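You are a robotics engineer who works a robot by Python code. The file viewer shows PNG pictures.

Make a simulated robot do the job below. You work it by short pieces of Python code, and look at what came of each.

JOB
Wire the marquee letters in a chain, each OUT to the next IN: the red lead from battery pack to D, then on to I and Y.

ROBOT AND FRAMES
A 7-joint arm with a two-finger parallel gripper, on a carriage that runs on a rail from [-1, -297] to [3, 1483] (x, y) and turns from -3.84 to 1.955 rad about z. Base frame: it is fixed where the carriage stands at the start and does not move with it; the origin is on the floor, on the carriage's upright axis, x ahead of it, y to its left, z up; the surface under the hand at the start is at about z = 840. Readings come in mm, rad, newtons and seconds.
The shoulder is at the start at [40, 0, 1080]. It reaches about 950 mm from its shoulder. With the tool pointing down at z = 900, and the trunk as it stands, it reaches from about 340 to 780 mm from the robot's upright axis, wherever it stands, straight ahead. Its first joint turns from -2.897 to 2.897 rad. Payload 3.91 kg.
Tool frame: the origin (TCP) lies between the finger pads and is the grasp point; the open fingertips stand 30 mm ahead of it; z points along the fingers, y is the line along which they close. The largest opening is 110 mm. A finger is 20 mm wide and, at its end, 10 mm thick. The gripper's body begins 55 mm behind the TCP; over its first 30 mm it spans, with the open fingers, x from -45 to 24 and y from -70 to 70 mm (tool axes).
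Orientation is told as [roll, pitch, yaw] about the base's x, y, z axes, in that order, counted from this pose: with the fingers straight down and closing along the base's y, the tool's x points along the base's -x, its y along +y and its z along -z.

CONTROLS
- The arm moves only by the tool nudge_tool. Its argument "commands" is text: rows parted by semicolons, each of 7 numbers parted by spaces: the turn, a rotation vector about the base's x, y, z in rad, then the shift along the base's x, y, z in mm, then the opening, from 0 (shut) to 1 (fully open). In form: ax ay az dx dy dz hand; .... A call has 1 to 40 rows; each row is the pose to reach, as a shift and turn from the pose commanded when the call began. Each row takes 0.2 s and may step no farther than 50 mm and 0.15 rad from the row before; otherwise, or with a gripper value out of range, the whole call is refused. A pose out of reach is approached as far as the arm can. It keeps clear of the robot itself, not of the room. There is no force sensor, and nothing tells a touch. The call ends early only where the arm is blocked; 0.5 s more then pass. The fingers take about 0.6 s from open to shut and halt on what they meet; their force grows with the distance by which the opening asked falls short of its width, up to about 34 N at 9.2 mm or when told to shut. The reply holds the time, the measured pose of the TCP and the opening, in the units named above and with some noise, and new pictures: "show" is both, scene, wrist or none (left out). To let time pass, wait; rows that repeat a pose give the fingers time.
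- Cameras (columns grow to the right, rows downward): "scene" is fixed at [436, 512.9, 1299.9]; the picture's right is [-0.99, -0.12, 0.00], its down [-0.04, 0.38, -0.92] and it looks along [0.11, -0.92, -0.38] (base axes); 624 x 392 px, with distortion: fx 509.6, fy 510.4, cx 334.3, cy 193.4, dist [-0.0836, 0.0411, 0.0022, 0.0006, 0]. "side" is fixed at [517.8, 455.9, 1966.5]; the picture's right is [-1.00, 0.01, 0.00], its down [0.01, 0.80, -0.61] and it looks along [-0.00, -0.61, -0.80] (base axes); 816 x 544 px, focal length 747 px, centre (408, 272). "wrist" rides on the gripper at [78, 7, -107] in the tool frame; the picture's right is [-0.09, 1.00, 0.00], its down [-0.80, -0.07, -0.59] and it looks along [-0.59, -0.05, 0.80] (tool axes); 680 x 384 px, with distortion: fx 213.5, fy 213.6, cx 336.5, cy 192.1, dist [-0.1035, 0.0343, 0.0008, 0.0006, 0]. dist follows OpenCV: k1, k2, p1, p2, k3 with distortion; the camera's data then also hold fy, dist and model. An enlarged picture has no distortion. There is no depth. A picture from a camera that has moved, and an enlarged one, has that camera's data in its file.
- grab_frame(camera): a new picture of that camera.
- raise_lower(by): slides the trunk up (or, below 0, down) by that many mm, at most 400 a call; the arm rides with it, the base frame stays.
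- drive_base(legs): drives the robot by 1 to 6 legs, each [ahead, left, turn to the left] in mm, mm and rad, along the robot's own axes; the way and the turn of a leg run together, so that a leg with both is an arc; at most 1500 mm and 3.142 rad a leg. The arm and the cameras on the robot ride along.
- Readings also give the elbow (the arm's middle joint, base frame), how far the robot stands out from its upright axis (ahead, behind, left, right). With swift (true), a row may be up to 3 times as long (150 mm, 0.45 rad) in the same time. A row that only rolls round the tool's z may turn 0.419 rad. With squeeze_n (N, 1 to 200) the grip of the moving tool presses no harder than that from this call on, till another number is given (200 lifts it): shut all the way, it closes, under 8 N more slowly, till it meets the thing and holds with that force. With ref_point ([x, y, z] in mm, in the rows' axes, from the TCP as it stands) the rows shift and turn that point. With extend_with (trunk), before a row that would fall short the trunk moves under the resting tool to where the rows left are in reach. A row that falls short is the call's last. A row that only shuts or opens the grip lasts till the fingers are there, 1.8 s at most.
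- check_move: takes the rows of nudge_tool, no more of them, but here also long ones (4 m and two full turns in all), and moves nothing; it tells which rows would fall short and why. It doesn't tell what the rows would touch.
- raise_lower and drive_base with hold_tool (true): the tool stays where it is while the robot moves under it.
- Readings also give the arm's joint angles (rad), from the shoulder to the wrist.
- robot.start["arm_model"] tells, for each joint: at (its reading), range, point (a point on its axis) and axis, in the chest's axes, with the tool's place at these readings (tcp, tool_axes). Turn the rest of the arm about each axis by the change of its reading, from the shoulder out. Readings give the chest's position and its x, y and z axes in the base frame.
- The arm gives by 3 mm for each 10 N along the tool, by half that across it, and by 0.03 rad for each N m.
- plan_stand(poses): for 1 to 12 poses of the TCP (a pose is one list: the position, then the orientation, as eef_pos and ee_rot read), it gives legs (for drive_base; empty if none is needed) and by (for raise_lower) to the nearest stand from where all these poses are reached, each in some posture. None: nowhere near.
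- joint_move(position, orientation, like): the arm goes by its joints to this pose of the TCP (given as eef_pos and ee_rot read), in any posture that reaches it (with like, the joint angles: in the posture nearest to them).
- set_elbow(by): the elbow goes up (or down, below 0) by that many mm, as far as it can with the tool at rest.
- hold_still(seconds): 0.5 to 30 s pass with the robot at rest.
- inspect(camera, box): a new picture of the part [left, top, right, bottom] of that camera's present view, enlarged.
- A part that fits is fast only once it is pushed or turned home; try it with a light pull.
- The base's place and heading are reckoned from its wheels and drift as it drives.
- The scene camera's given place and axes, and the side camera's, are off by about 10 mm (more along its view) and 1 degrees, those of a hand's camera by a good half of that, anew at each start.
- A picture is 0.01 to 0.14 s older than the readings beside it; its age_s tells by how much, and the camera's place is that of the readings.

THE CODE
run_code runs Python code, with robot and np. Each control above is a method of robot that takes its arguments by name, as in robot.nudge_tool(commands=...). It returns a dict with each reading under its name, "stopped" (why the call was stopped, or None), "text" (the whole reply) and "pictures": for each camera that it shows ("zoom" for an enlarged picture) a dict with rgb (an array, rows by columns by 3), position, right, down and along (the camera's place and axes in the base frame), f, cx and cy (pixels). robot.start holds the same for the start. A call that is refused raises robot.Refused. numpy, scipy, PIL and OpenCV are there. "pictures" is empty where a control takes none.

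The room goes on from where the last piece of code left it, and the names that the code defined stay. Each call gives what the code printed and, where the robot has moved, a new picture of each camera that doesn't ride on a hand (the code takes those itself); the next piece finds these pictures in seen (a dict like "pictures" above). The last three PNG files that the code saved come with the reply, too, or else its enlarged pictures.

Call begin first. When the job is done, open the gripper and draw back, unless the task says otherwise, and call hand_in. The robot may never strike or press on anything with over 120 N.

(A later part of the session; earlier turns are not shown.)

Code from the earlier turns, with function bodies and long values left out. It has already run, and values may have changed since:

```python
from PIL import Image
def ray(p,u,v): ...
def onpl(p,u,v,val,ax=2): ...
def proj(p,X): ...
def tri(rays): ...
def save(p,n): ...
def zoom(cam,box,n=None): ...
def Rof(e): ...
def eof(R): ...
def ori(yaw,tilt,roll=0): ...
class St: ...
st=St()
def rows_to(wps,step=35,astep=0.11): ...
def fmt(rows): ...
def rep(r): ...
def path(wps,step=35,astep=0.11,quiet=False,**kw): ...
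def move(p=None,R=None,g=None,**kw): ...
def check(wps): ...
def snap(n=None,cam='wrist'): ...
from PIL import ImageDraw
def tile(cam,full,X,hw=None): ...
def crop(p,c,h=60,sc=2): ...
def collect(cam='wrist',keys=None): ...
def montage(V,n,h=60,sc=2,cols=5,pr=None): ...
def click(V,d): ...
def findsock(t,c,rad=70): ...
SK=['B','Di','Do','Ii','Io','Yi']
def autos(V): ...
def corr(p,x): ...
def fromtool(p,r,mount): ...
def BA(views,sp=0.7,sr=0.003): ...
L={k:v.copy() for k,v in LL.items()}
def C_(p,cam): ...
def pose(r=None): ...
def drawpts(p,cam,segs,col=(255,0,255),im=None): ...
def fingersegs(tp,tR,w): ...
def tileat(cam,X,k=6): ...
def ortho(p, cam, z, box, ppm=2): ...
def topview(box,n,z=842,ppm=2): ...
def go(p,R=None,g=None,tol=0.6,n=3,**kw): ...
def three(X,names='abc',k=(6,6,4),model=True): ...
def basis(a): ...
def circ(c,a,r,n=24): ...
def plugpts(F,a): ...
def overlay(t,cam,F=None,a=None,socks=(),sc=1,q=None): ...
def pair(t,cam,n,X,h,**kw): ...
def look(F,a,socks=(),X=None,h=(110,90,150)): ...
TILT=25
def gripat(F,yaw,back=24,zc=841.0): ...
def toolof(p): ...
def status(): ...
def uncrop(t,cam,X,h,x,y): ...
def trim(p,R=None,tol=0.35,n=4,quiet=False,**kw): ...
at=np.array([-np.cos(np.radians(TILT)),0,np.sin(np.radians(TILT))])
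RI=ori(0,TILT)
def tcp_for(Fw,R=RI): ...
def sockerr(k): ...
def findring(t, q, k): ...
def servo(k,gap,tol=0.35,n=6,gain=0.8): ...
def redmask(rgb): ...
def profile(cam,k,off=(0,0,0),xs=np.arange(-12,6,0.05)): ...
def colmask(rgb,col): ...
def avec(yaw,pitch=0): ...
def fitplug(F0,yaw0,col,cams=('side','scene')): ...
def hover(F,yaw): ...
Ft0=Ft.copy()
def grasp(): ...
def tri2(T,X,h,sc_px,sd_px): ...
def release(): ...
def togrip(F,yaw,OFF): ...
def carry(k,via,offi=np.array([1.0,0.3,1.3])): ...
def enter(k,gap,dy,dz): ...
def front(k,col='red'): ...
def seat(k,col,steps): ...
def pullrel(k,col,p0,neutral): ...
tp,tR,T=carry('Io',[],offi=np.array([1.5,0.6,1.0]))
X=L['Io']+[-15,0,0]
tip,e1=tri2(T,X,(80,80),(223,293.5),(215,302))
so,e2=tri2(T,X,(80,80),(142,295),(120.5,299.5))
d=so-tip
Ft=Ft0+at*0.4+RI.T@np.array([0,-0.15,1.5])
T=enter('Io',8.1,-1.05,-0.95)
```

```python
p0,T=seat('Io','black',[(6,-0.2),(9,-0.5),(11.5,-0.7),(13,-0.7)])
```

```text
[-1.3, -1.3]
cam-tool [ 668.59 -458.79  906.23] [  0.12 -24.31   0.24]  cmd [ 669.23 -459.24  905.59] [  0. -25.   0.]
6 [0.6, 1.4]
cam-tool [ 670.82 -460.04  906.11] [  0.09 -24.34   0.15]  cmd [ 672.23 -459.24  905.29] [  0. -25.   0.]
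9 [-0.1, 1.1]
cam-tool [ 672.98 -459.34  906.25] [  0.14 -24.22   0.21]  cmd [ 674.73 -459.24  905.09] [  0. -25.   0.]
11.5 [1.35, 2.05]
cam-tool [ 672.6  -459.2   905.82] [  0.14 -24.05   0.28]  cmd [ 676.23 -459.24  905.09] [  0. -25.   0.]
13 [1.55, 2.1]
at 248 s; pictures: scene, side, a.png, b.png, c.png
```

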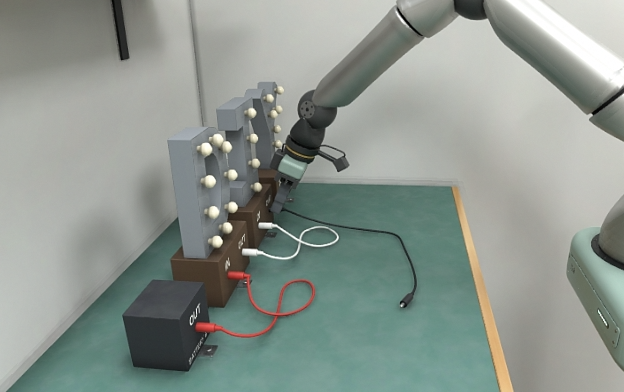

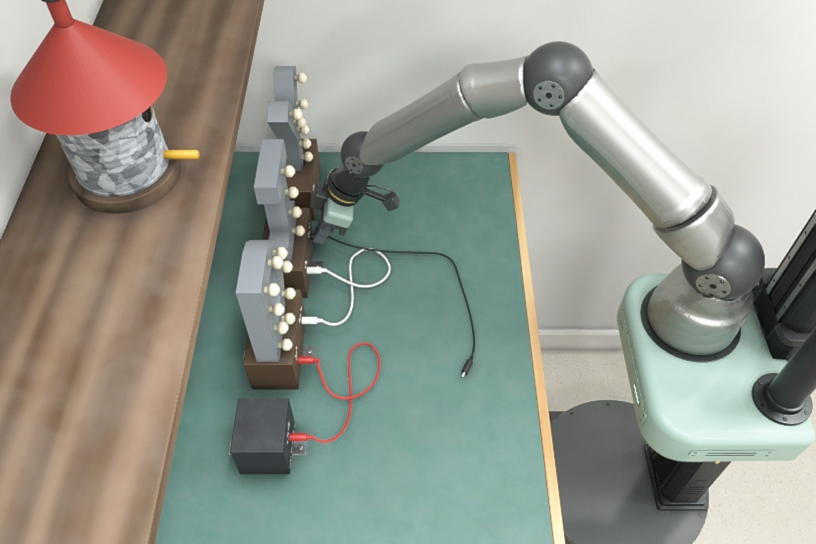

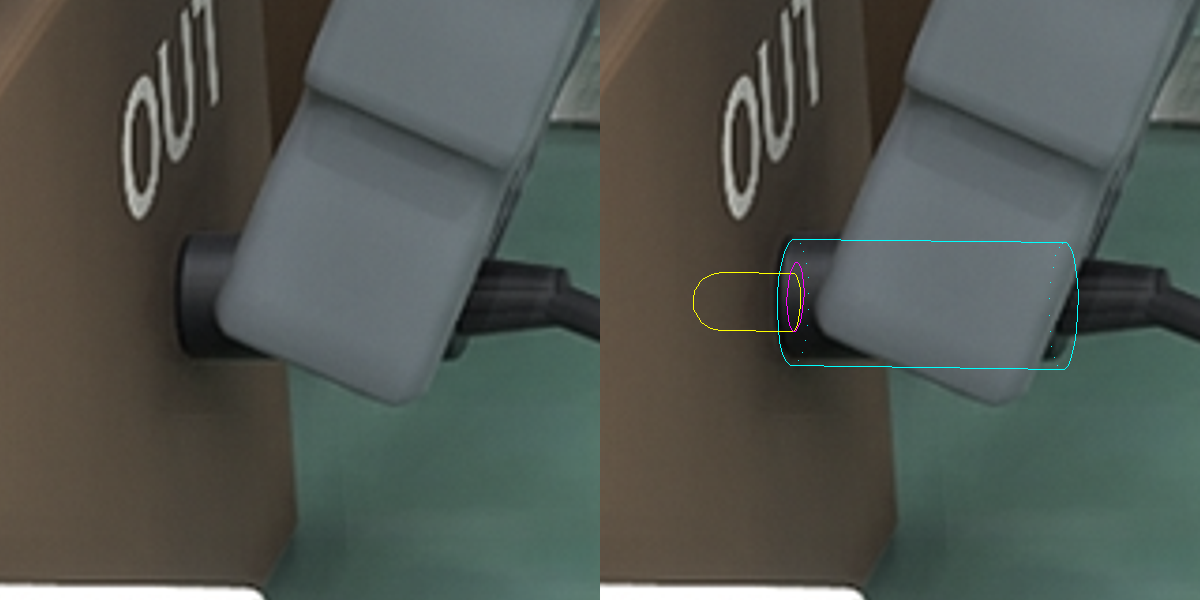

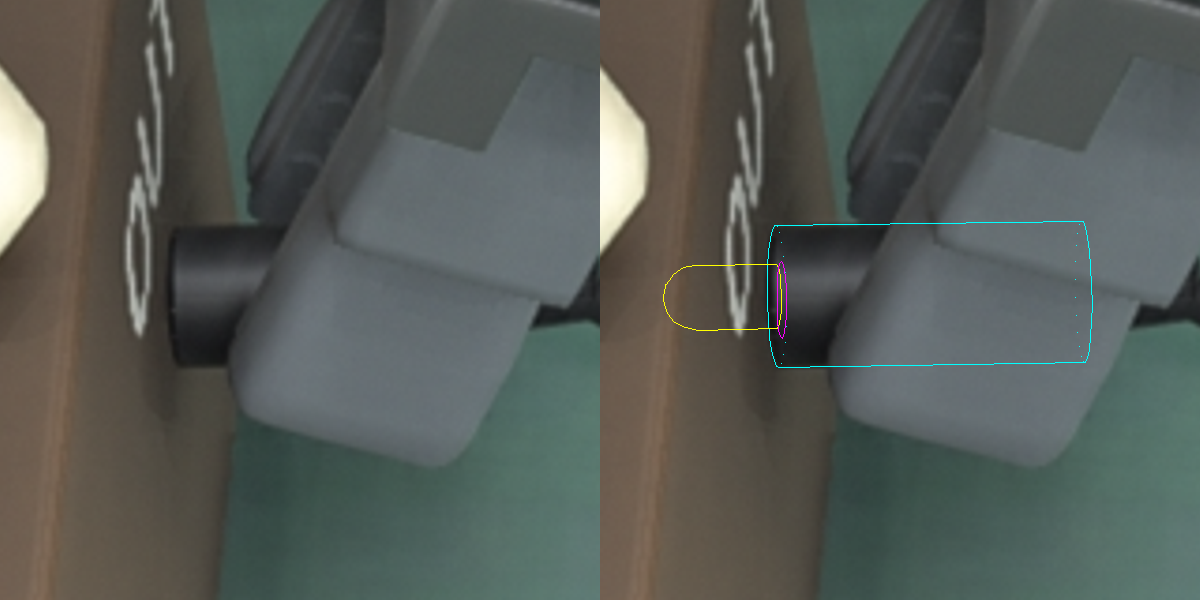

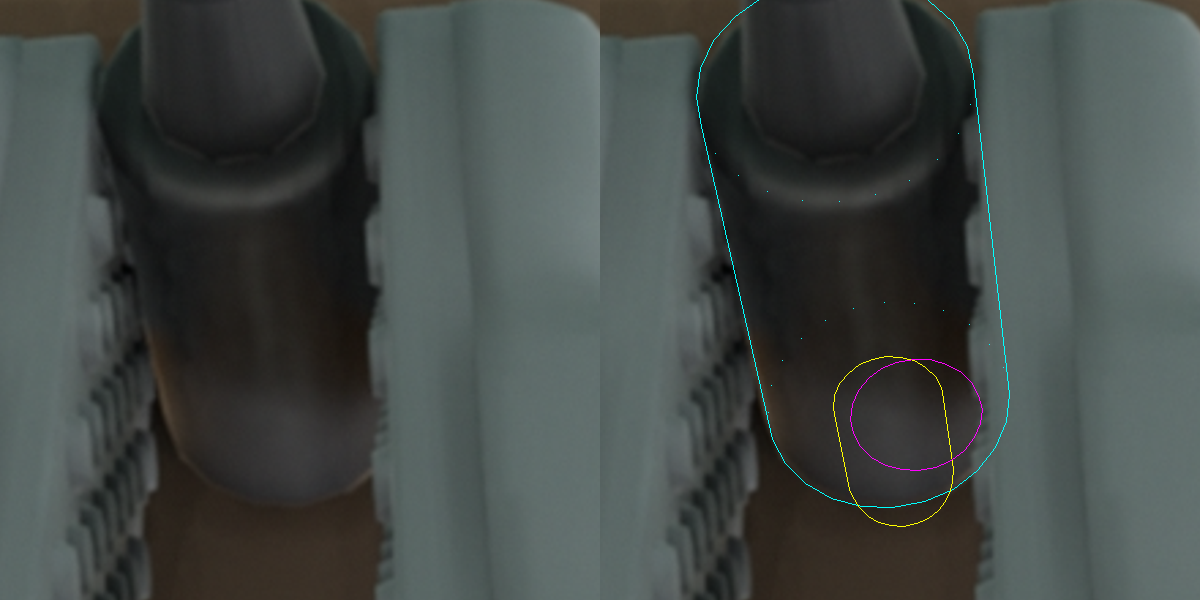

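```python
pullrel('Io','black',p0,8.3)
move([470,-540,1020],ori(45,20),26/110)
print(front('Io','black'),front('Ii','white'),front('Do','white'),front('Di'),front('B'))
t=topview((280,720,-600,0),'a.png',z=847,ppm=1.5)
save(tileat('scene',L['Io']+[-15,0,0],6),'b.png')
K2=fitplug([419,-184,847],65,'black'); print(K2)
```

```text
6.800000000000001 [1.35, 2.15]
8.3 [1.4, 2.15]
t 255.9 pos [614.7, -458.3, 981.6] rot [0.001, -0.44, 0.005] w 23.5 err [0.17 0.94 0.81] stopped None
t 258.0 pos [471.8, -539.4, 1019.8] rot [0.004, -0.347, 0.782] w 26.1 err [ 1.8  0.6 -0.2] stopped None
[1.0, 1.75] [1.35, 2.0] [1.35, 2.25] [1.5, 2.75] [1.55, 3.0]
(array([ 418.2 , -184.02,  847.  ]), np.float64(65.29777976241627))
at 258 s; pictures: scene, side, a.png, b.png
```

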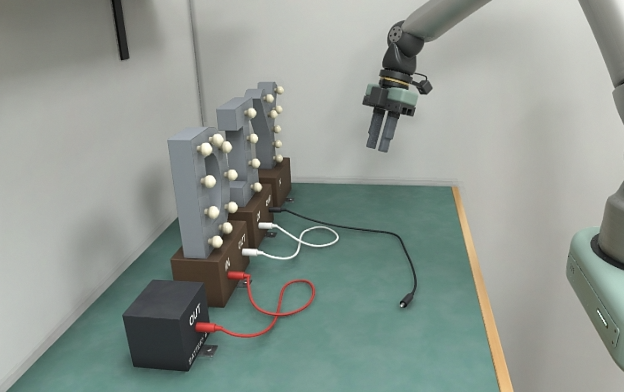

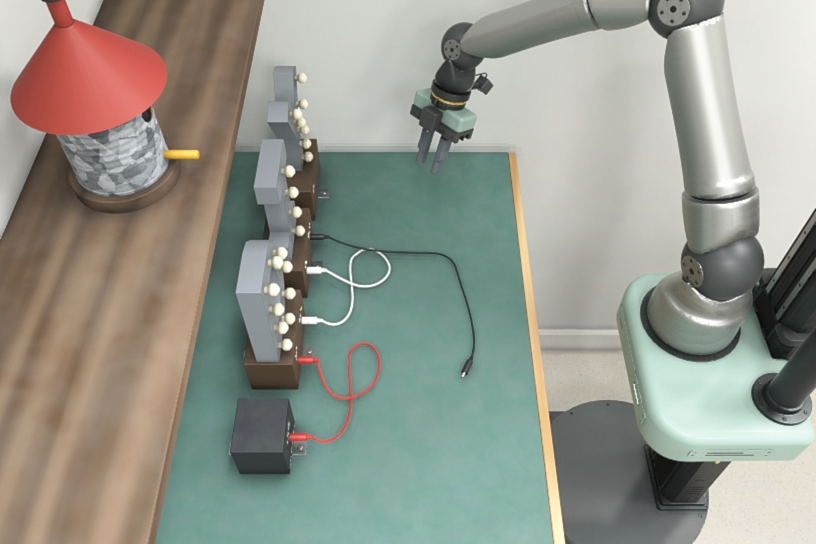

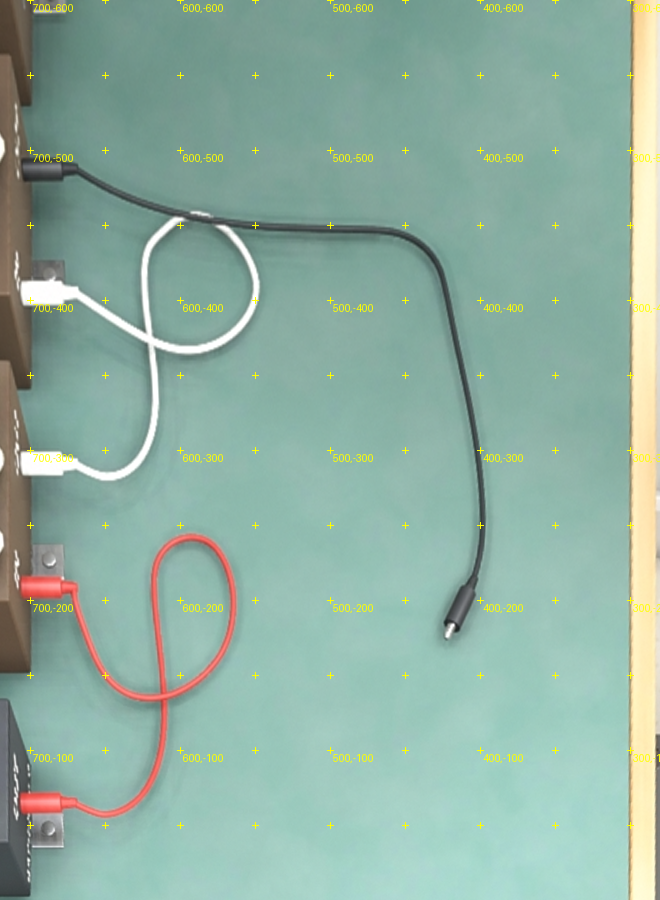

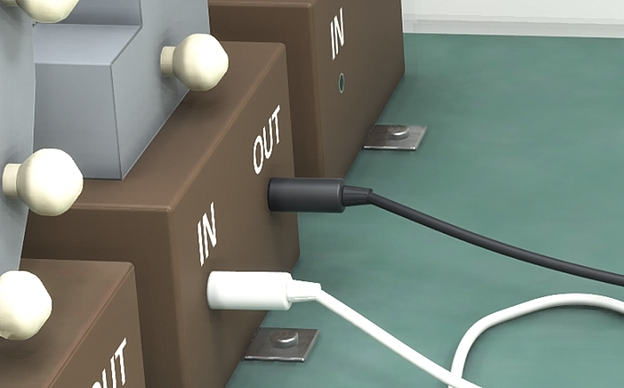

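```python
F,yaw=K2; F=F+1.5*avec(yaw)
P,R,a=togrip(F,yaw,np.array([2.3,1.0,0.5]))
T=look(F,a,h=(110,110,180))
```

```text
cam-tool [ 406.62 -207.96  886.25] [  0.26 -25.03  64.98]  cmd [ 404.99 -208.75  885.92] [  0.  -25.   65.3]
want [ 407.29 -207.75  886.42]
at 263 s; pictures: scene, side, a.png, b.png, c.png
```

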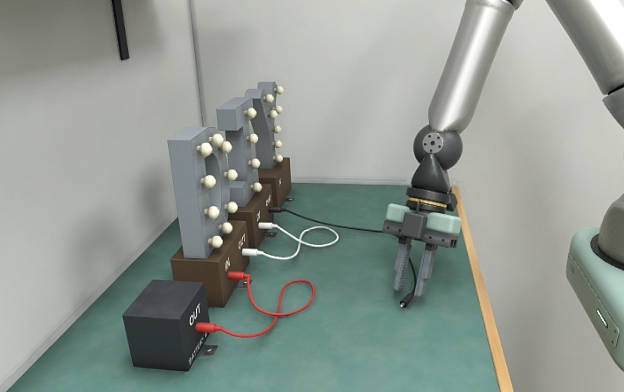

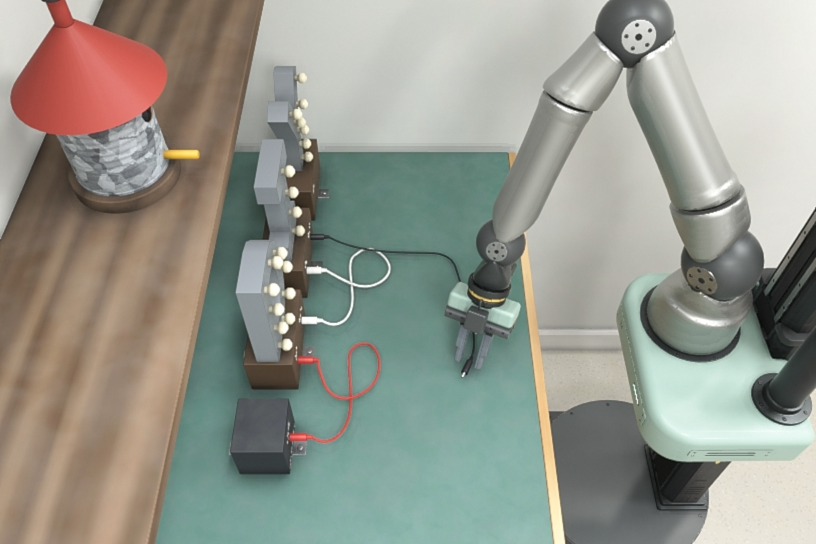

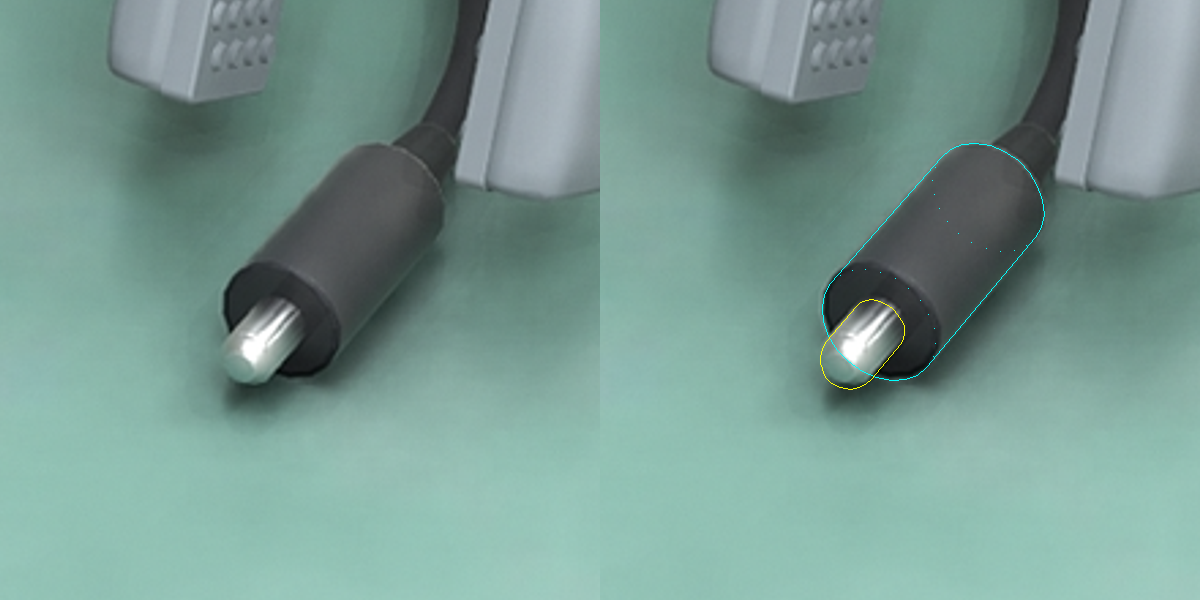

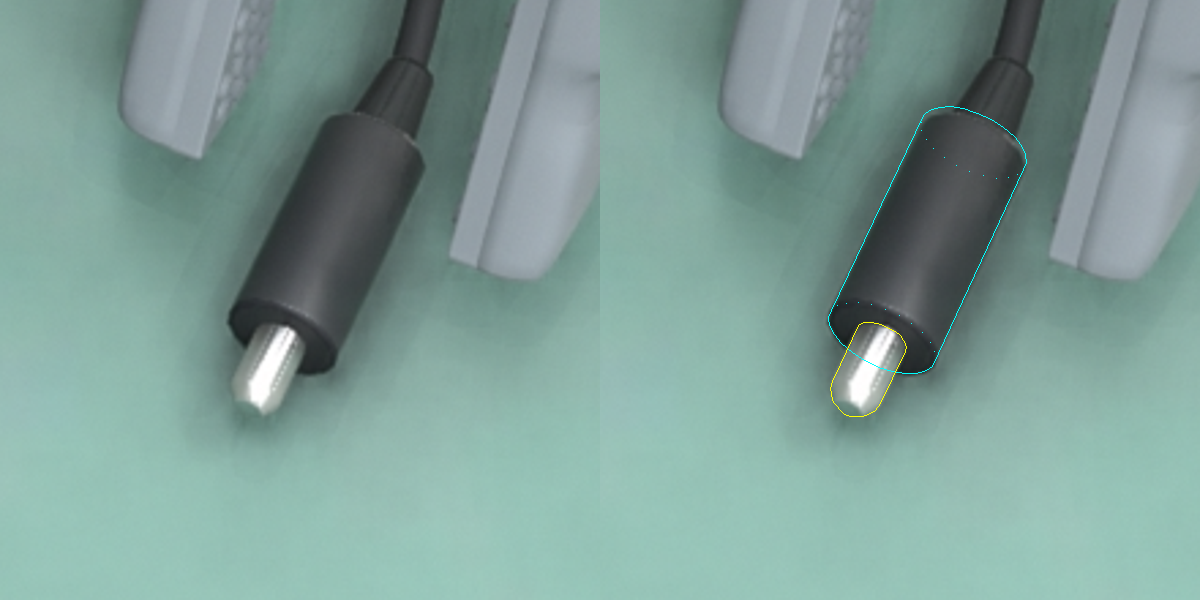

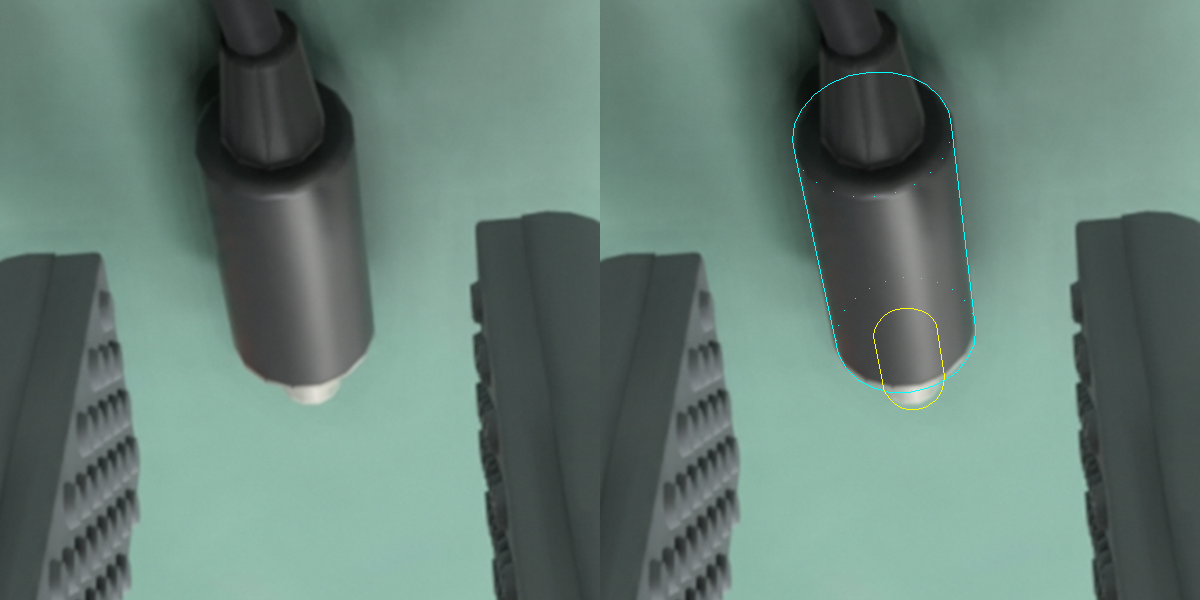

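```python
move(st.p+[0.5,-0.3,-14.0],step=3); st.last=robot.hold_still(seconds=0.5); status()
grasp()
Ft=Ft0+at*0.5+RI.T@np.array([0,-0.15,0.8])
path([([440,-300,975],ori(30,TILT),0),([490,-450,985],ori(0,TILT),0),([570,-567,960],RI,0)],step=18,astep=0.07)
print(st.last['elbow'])
t=topview((280,720,-700,-100),'a.png',z=847,ppm=1.5)
```

```text
t 264.1 pos [408.6, -208.6, 872.2] rot [0.003, -0.436, 1.134] w 26.1 err [3.11 0.45 0.28] stopped None
cam-tool [ 407.83 -209.27  872.73] [  0.16 -25.01  65.06]  cmd [ 405.49 -209.05  871.92] [  0.  -25.   65.3]
width 10.9
t 267.8 pos [407.3, -208.9, 917.0] rot [0.007, -0.436, 1.134] w 10.9 err [1.81 0.15 0.08] stopped None
t 273.9 pos [572.0, -567.1, 961.4] rot [-0.001, -0.432, -0.002] w 10.9 err [ 2.  -0.1  1.4] stopped None
[226.3, -424.0, 1355.6]
at 274 s; pictures: scene, side, a.png
```

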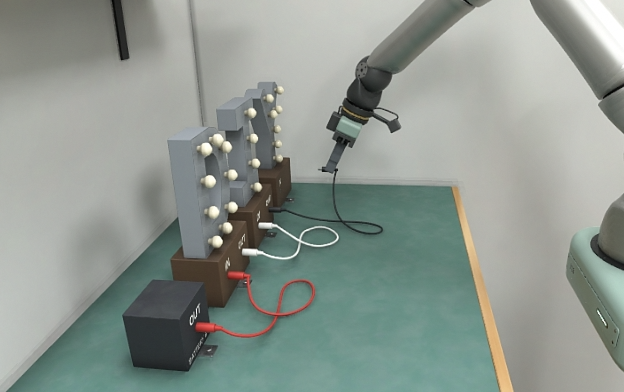

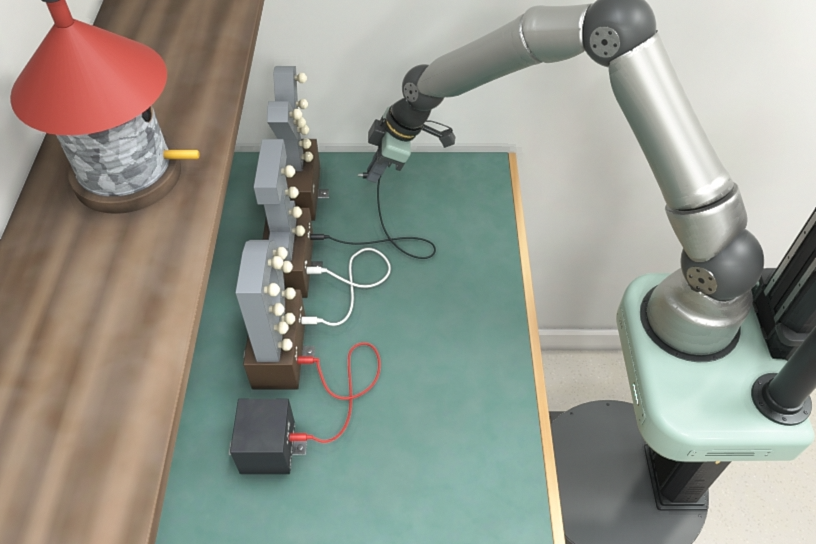

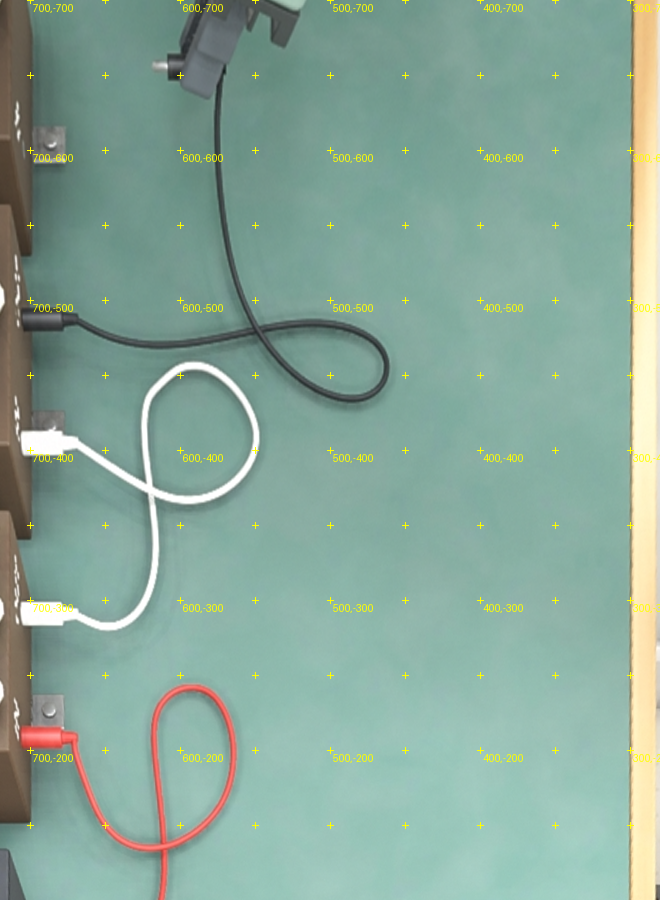

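```python
tp,tR,T=carry('Yi',[],offi=np.array([1.5,1.2,1.3]))
```

```text
t 275.3 pos [632.7, -566.3, 907.4] rot [-0.001, -0.432, -0.002] w 10.9 err [2.94 2.51 1.34] stopped None
t 276.4 pos [652.9, -567.2, 907.1] rot [-0.001, -0.432, -0.002] w 10.9 err [1.14 1.61 1.04] stopped None
cam-tool [ 652.72 -567.48  906.35] [  0.01 -24.91  -0.2 ]  cmd [ 651.76 -568.81  906.06] [  0. -25.   0.]
[ 8.98 -0.83 -1.06]
at 277 s; pictures: scene, side, a.png, b.png, c.png
```

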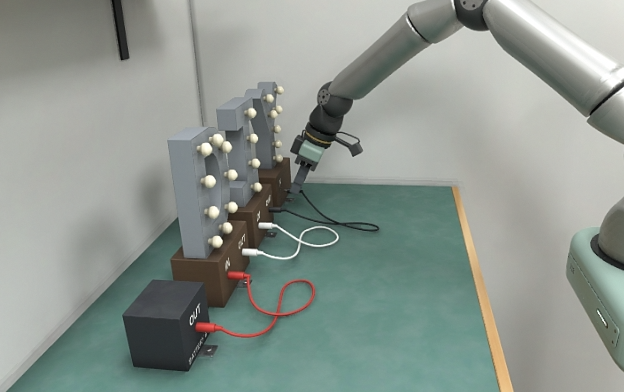

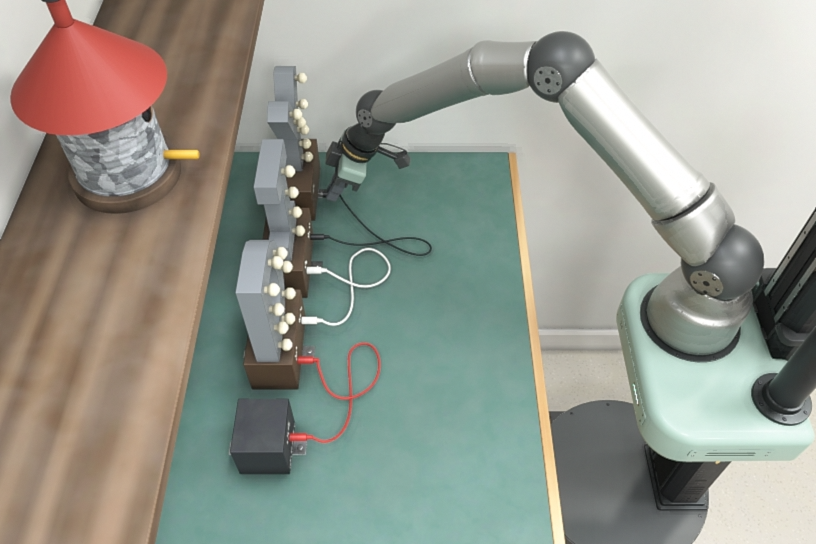

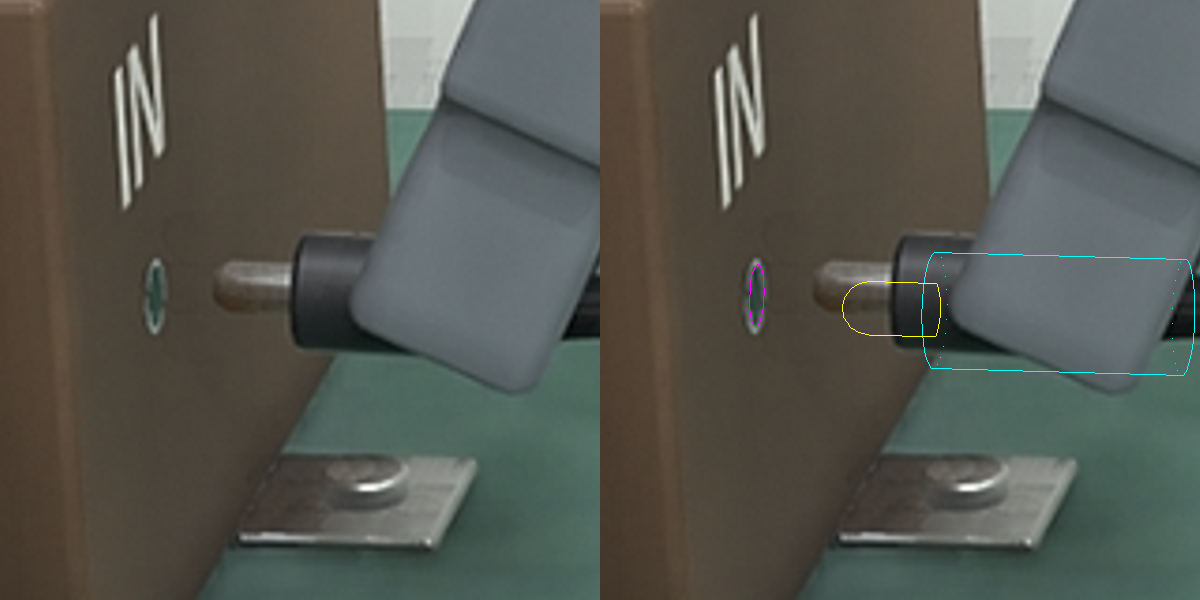

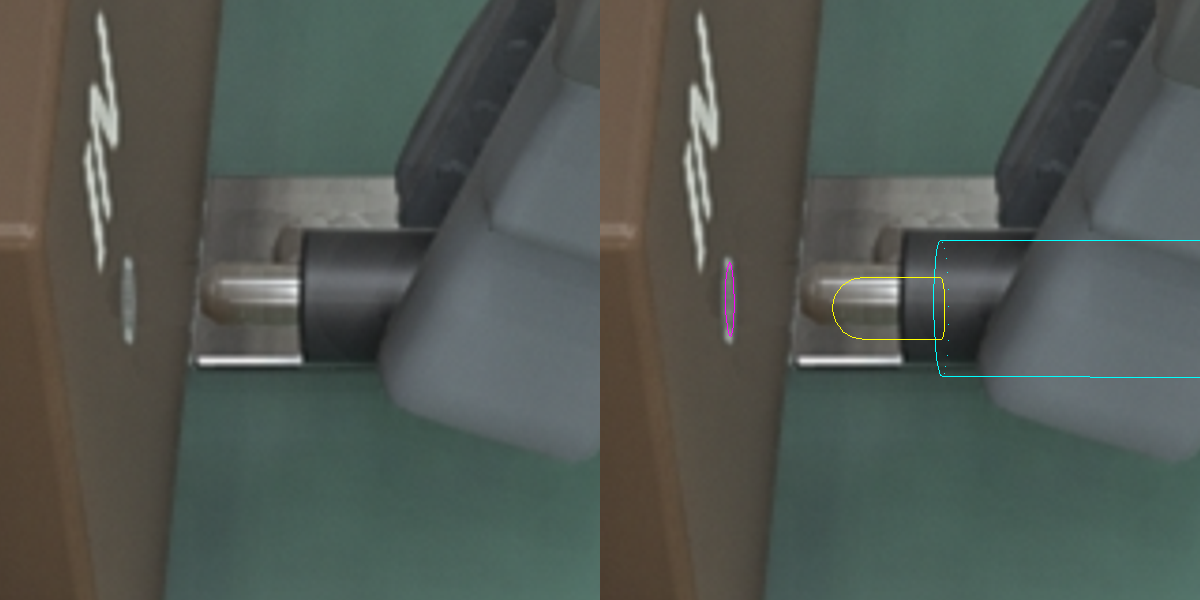

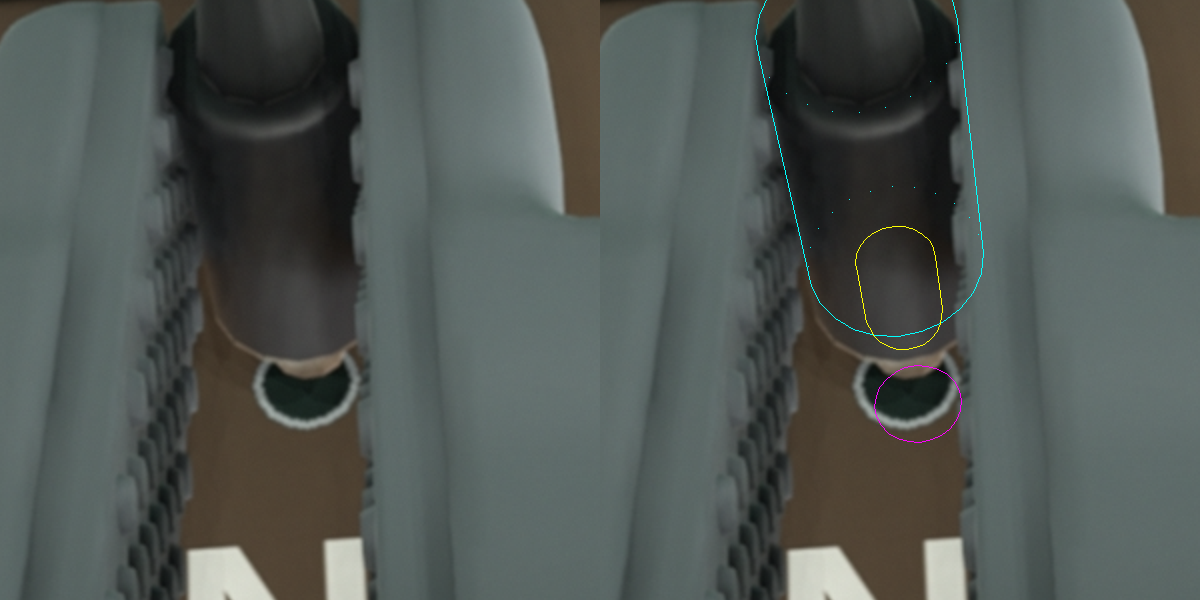

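```python
X=L['Yi']+[-15,0,0]
tip,e1=tri2(T,X,(80,80),(213,286),(201,293)); so,e2=tri2(T,X,(80,80),(155,296),(128,300.5))
d=so-tip; print(d,e1,e2)
Ft=Ft0+at*2.2+RI.T@np.array([0,-0.1,1.7]); print(sockerr('Yi')[0])
pair(T['wrist'],'wrist','c.png',X,150,F=tp+tR@Ft,a=tR@at,sc=2)
```

```text
[ 6.47 -0.63 -1.56] [0.2 0.2] [0.05 0.05]
[ 7.28 -0.87 -1.96]
at 277 s; pictures: c.png
```

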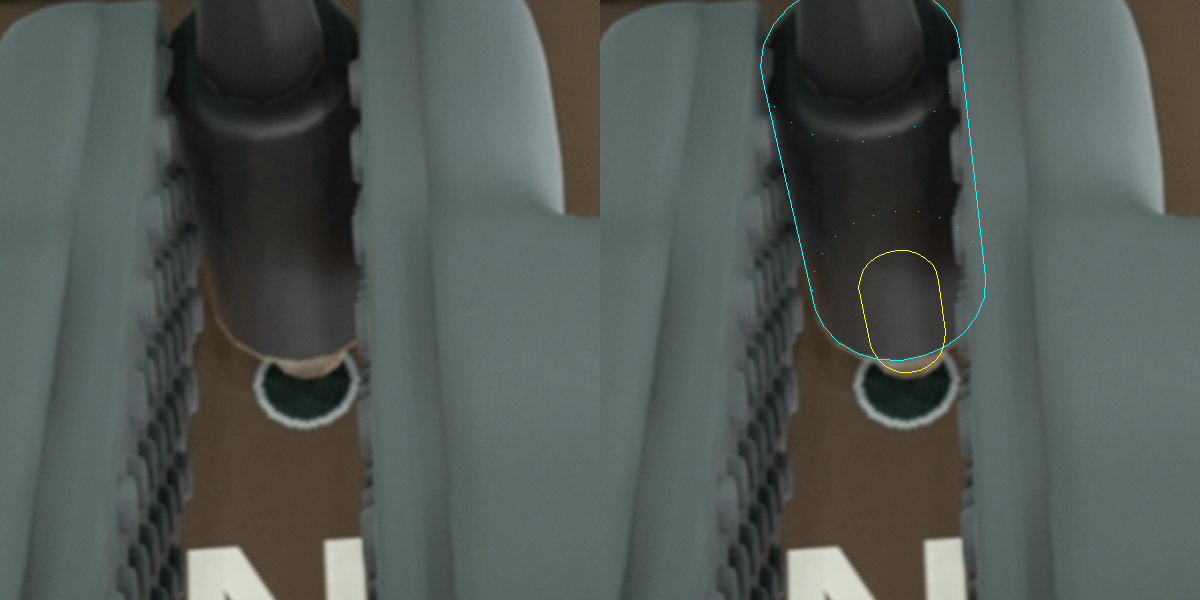

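```python
T=enter('Yi',6.5,-0.78,-1.7)
```

```text
t 278.7 pos [661.5, -568.7, 905.2] rot [0.003, -0.43, -0.001] w 10.9 err [0.24 0.89 0.84] stopped None
cam-tool [ 662.64 -568.63  905.42] [  0.11 -24.65  -0.11]  cmd [ 661.26 -569.59  904.36] [  0. -25.   0.]
at 279 s; pictures: scene, side, a.png, b.png, c.png
```

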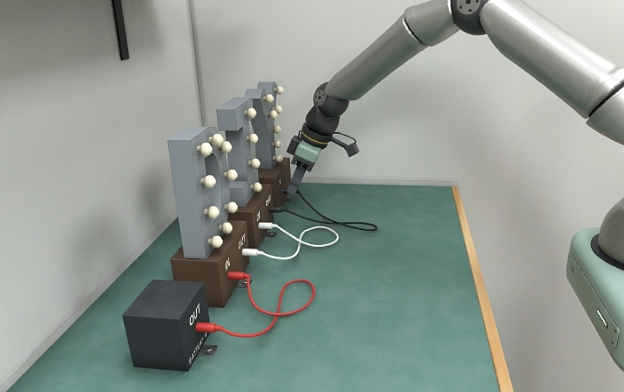

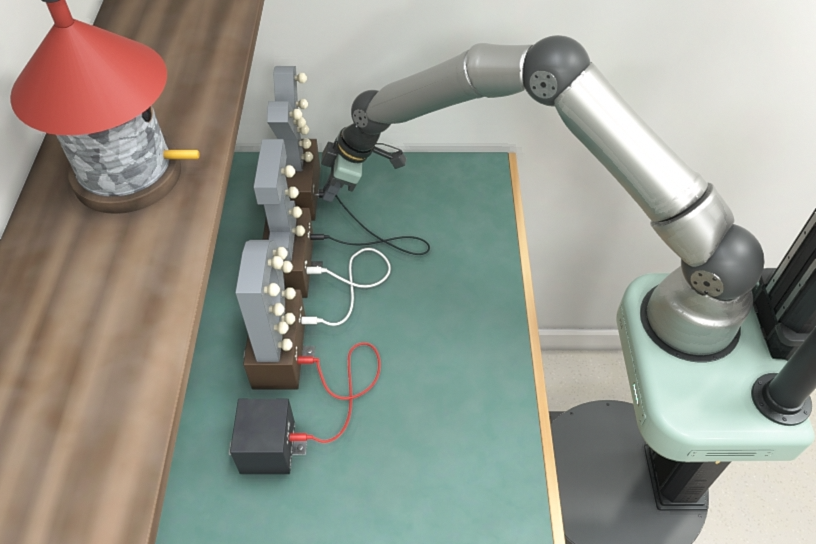

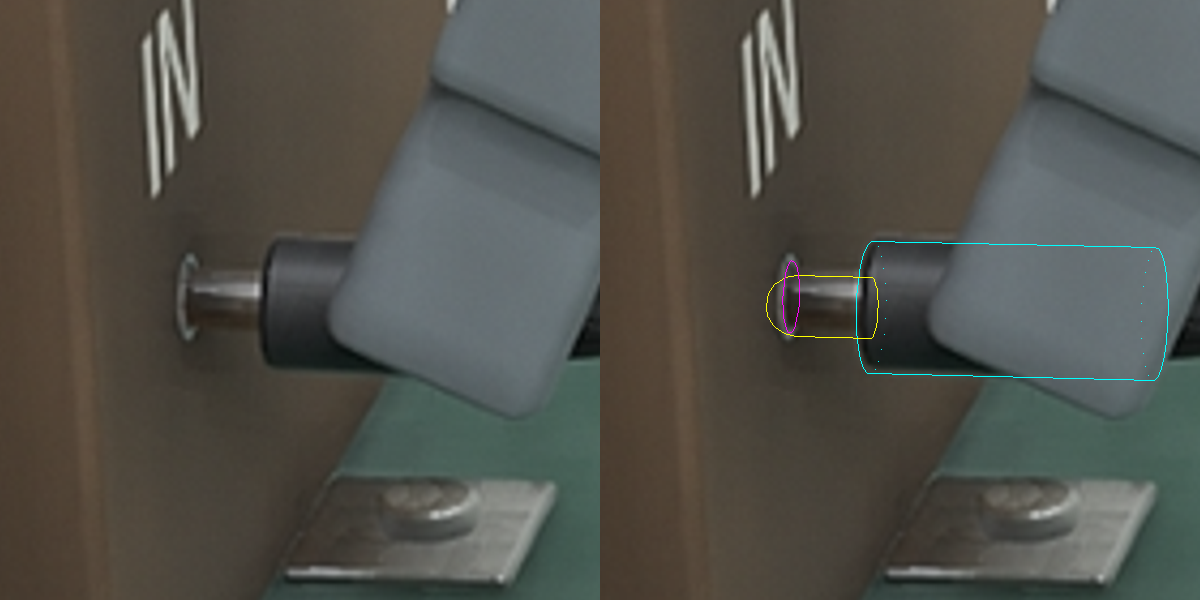

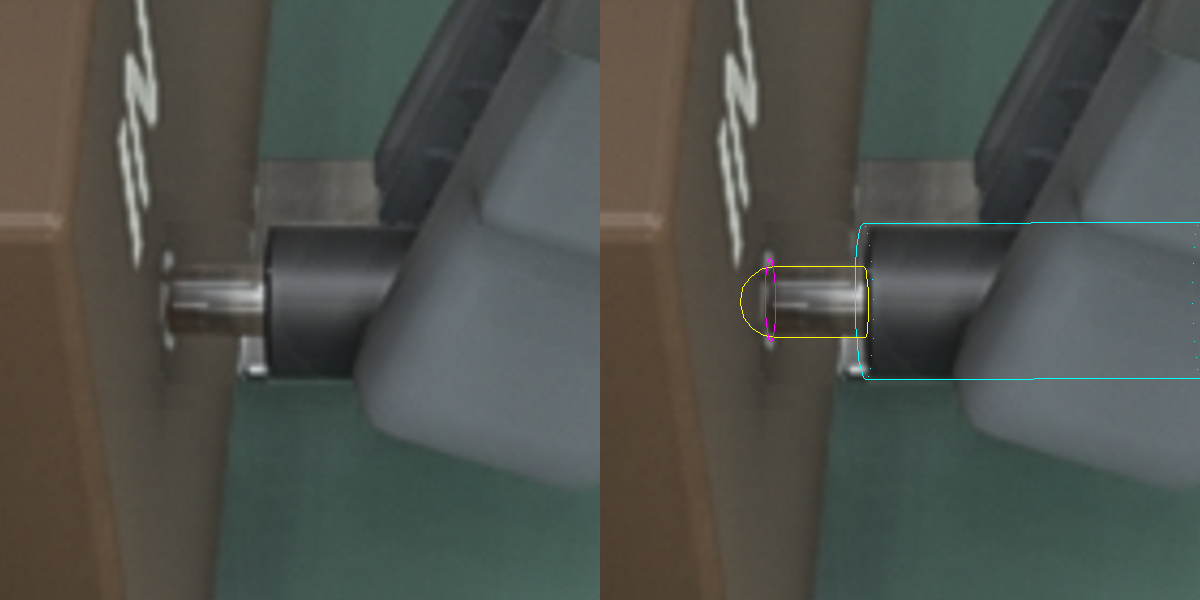

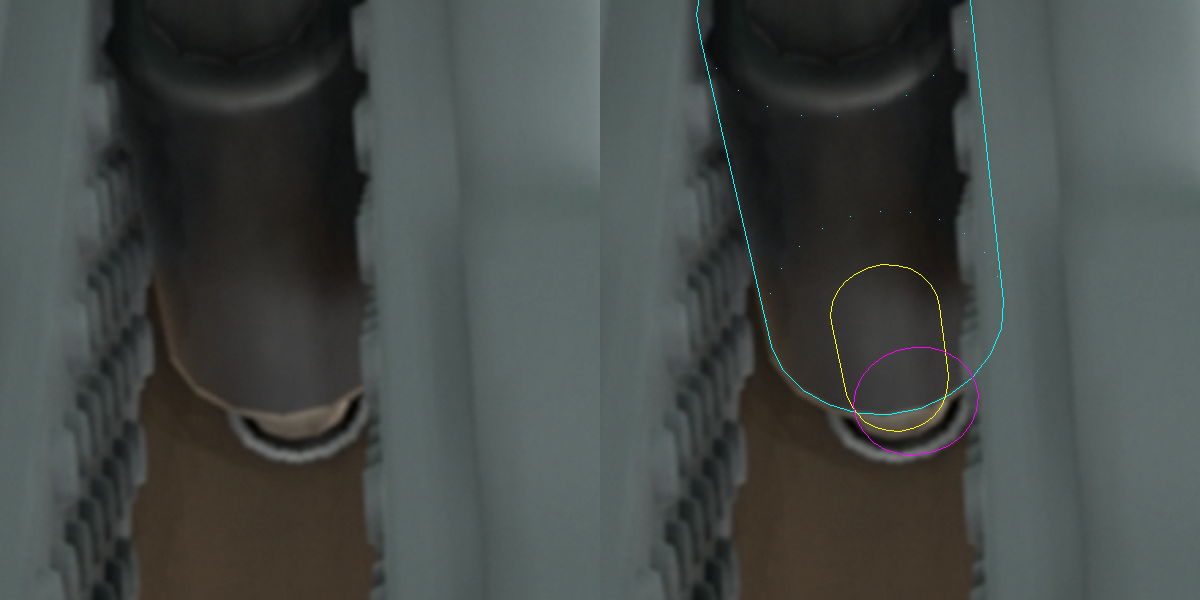

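```python
p0,T=seat('Yi','black',[(6,0.1),(9,-0.1),(11.5,-0.3),(13,-0.3)])
```

```text
[-0.35, -1.0]
cam-tool [ 665.69 -569.14  904.92] [  0.04 -24.35  -0.16]  cmd [ 667.26 -569.59  904.46] [  0. -25.   0.]
6 [1.05, 1.35]
cam-tool [ 670.38 -567.17  905.85] [  0.11 -24.42  -0.09]  cmd [ 670.26 -569.59  904.26] [  0. -25.   0.]
9 [-0.25, 1.5]
cam-tool [ 669.94 -567.99  905.85] [  0.16 -24.21  -0.1 ]  cmd [ 672.76 -569.59  904.06] [  0. -25.   0.]
11.5 [1.2, 2.05]
cam-tool [ 670.14 -568.11  907.12] [  0.19 -24.11  -0.08]  cmd [ 674.26 -569.59  904.06] [  0. -25.   0.]
13 [1.2, 2.05]
at 285 s; pictures: scene, side, a.png, b.png, c.png
```

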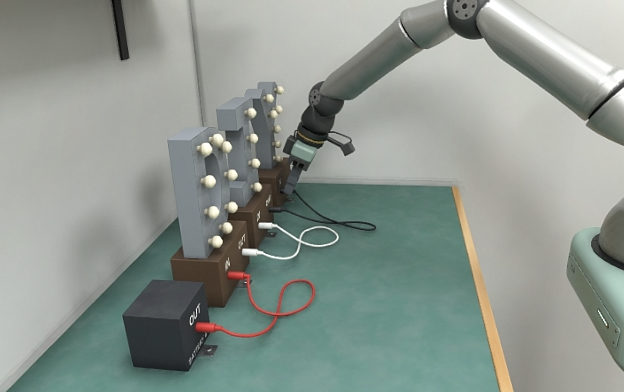

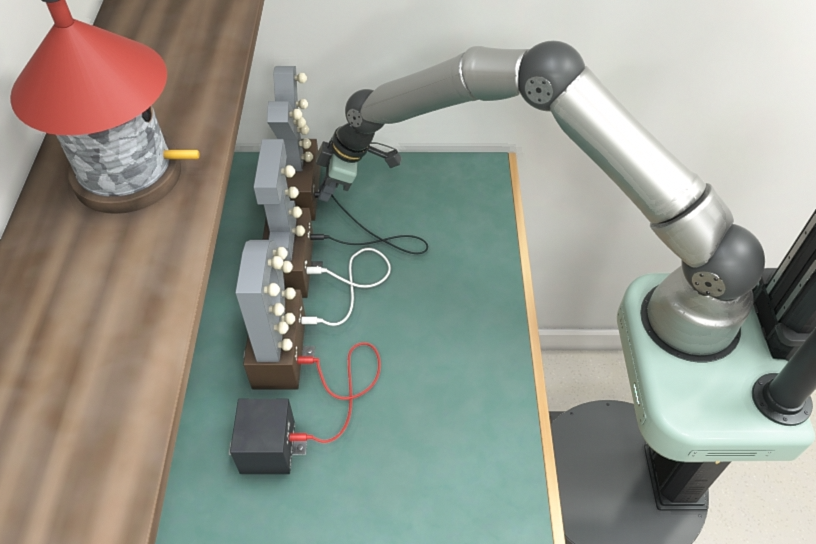

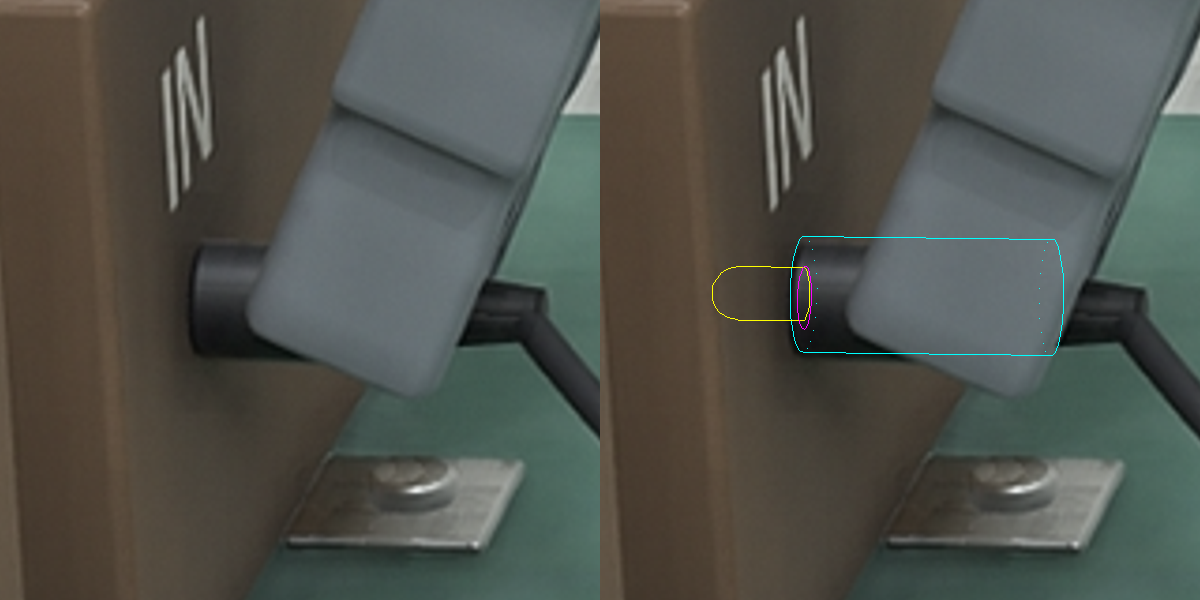

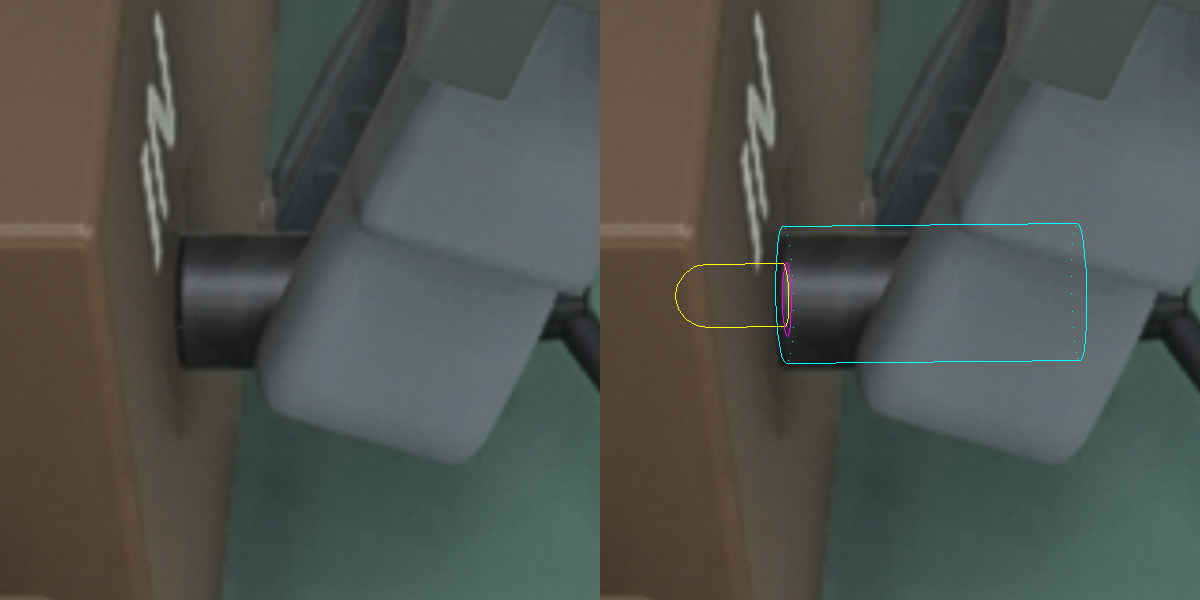

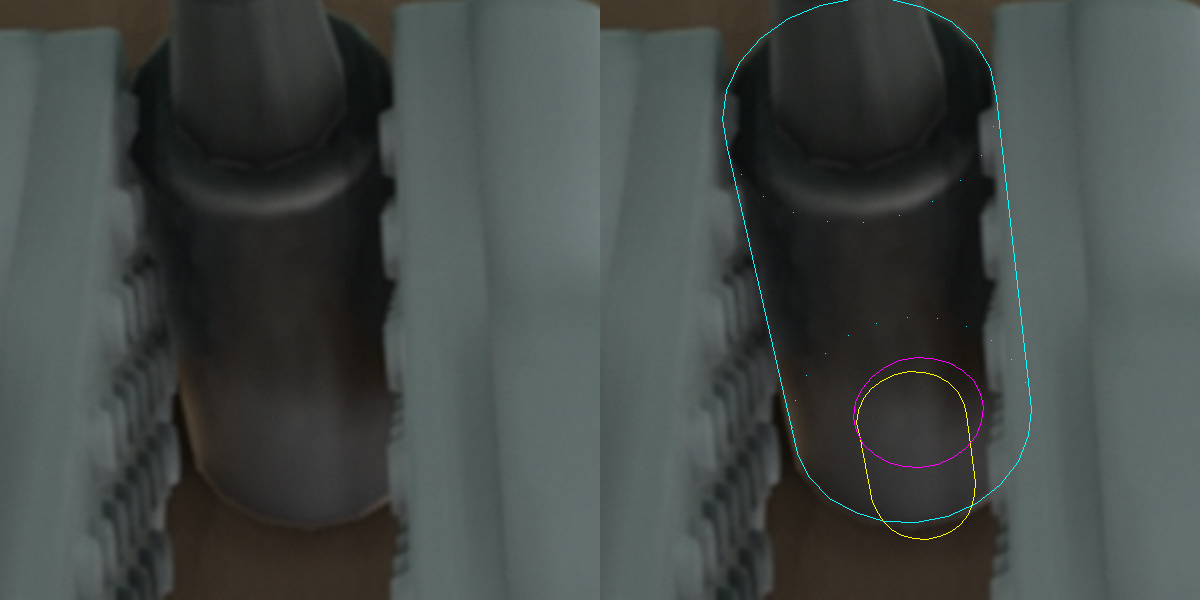

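```python
pullrel('Yi','black',p0+[0,0,0.3],8.3)
move([480,-500,1030],ori(0,20),26/110,quiet=True)
move([400,-420,1120],ori(0,10),1.0)
st.last=robot.hold_still(seconds=5)
cols=dict(B='red',Di='red',Do='white',Ii='white',Io='black',Yi='black')
for cam,n in (('side','a'),('scene','b')):
    M=Image.new('RGB',(1350,900))
    for i,k in enumerate(SK):
        X=L[k]+[-14,0,0]; t=tileat(cam,X); q=C_(t,cam)
        h=np.linalg.norm(proj(q,X+[28,0,0])-proj(q,X)); sc=225/h; c=(proj(q,X)+.5)*sc
        im=overlay(t,cam,sc=sc); d=ImageDraw.Draw(im)
        for xx in (0,-10,-20,-25):
            pp=(proj(q,L[k]+[xx,0,0])+.5)*sc; d.line([pp[0],pp[1]+70,pp[0],pp[1]+90],fill=(255,255,0))
        im=im.crop((int(c[0]-225),int(c[1]-225),int(c[0]+225),int(c[1]+225))); ImageDraw.Draw(im).text((4,4),k,fill=(255,255,0))
        M.paste(im,((i%3)*450,(i//3)*450))
    M.save(n+'.png')
print({k:front(k,cols[k]) for k in SK})
zoom('scene',[100,70,420,380],'c.png')
```

```text
6.800000000000001 [1.2, 2.05]
8.3 [1.15, 2.05]
t 292.5 pos [614.1, -568.4, 980.4] rot [0.004, -0.438, -0.003] w 23.5 err [1.54 1.19 0.74] stopped None
t 295.5 pos [403.2, -418.6, 1121.2] rot [0.003, -0.172, -0.005] w 110.0 err [3.2 1.4 1.2] stopped None
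{'B': [1.55, 3.0], 'Di': [1.55, 2.75], 'Do': [1.35, 2.25], 'Ii': [1.3, 1.95], 'Io': [1.05, 1.8], 'Yi': [0.75, 1.6]}
at 300 s; pictures: scene, side, a.png, b.png, c.png
```

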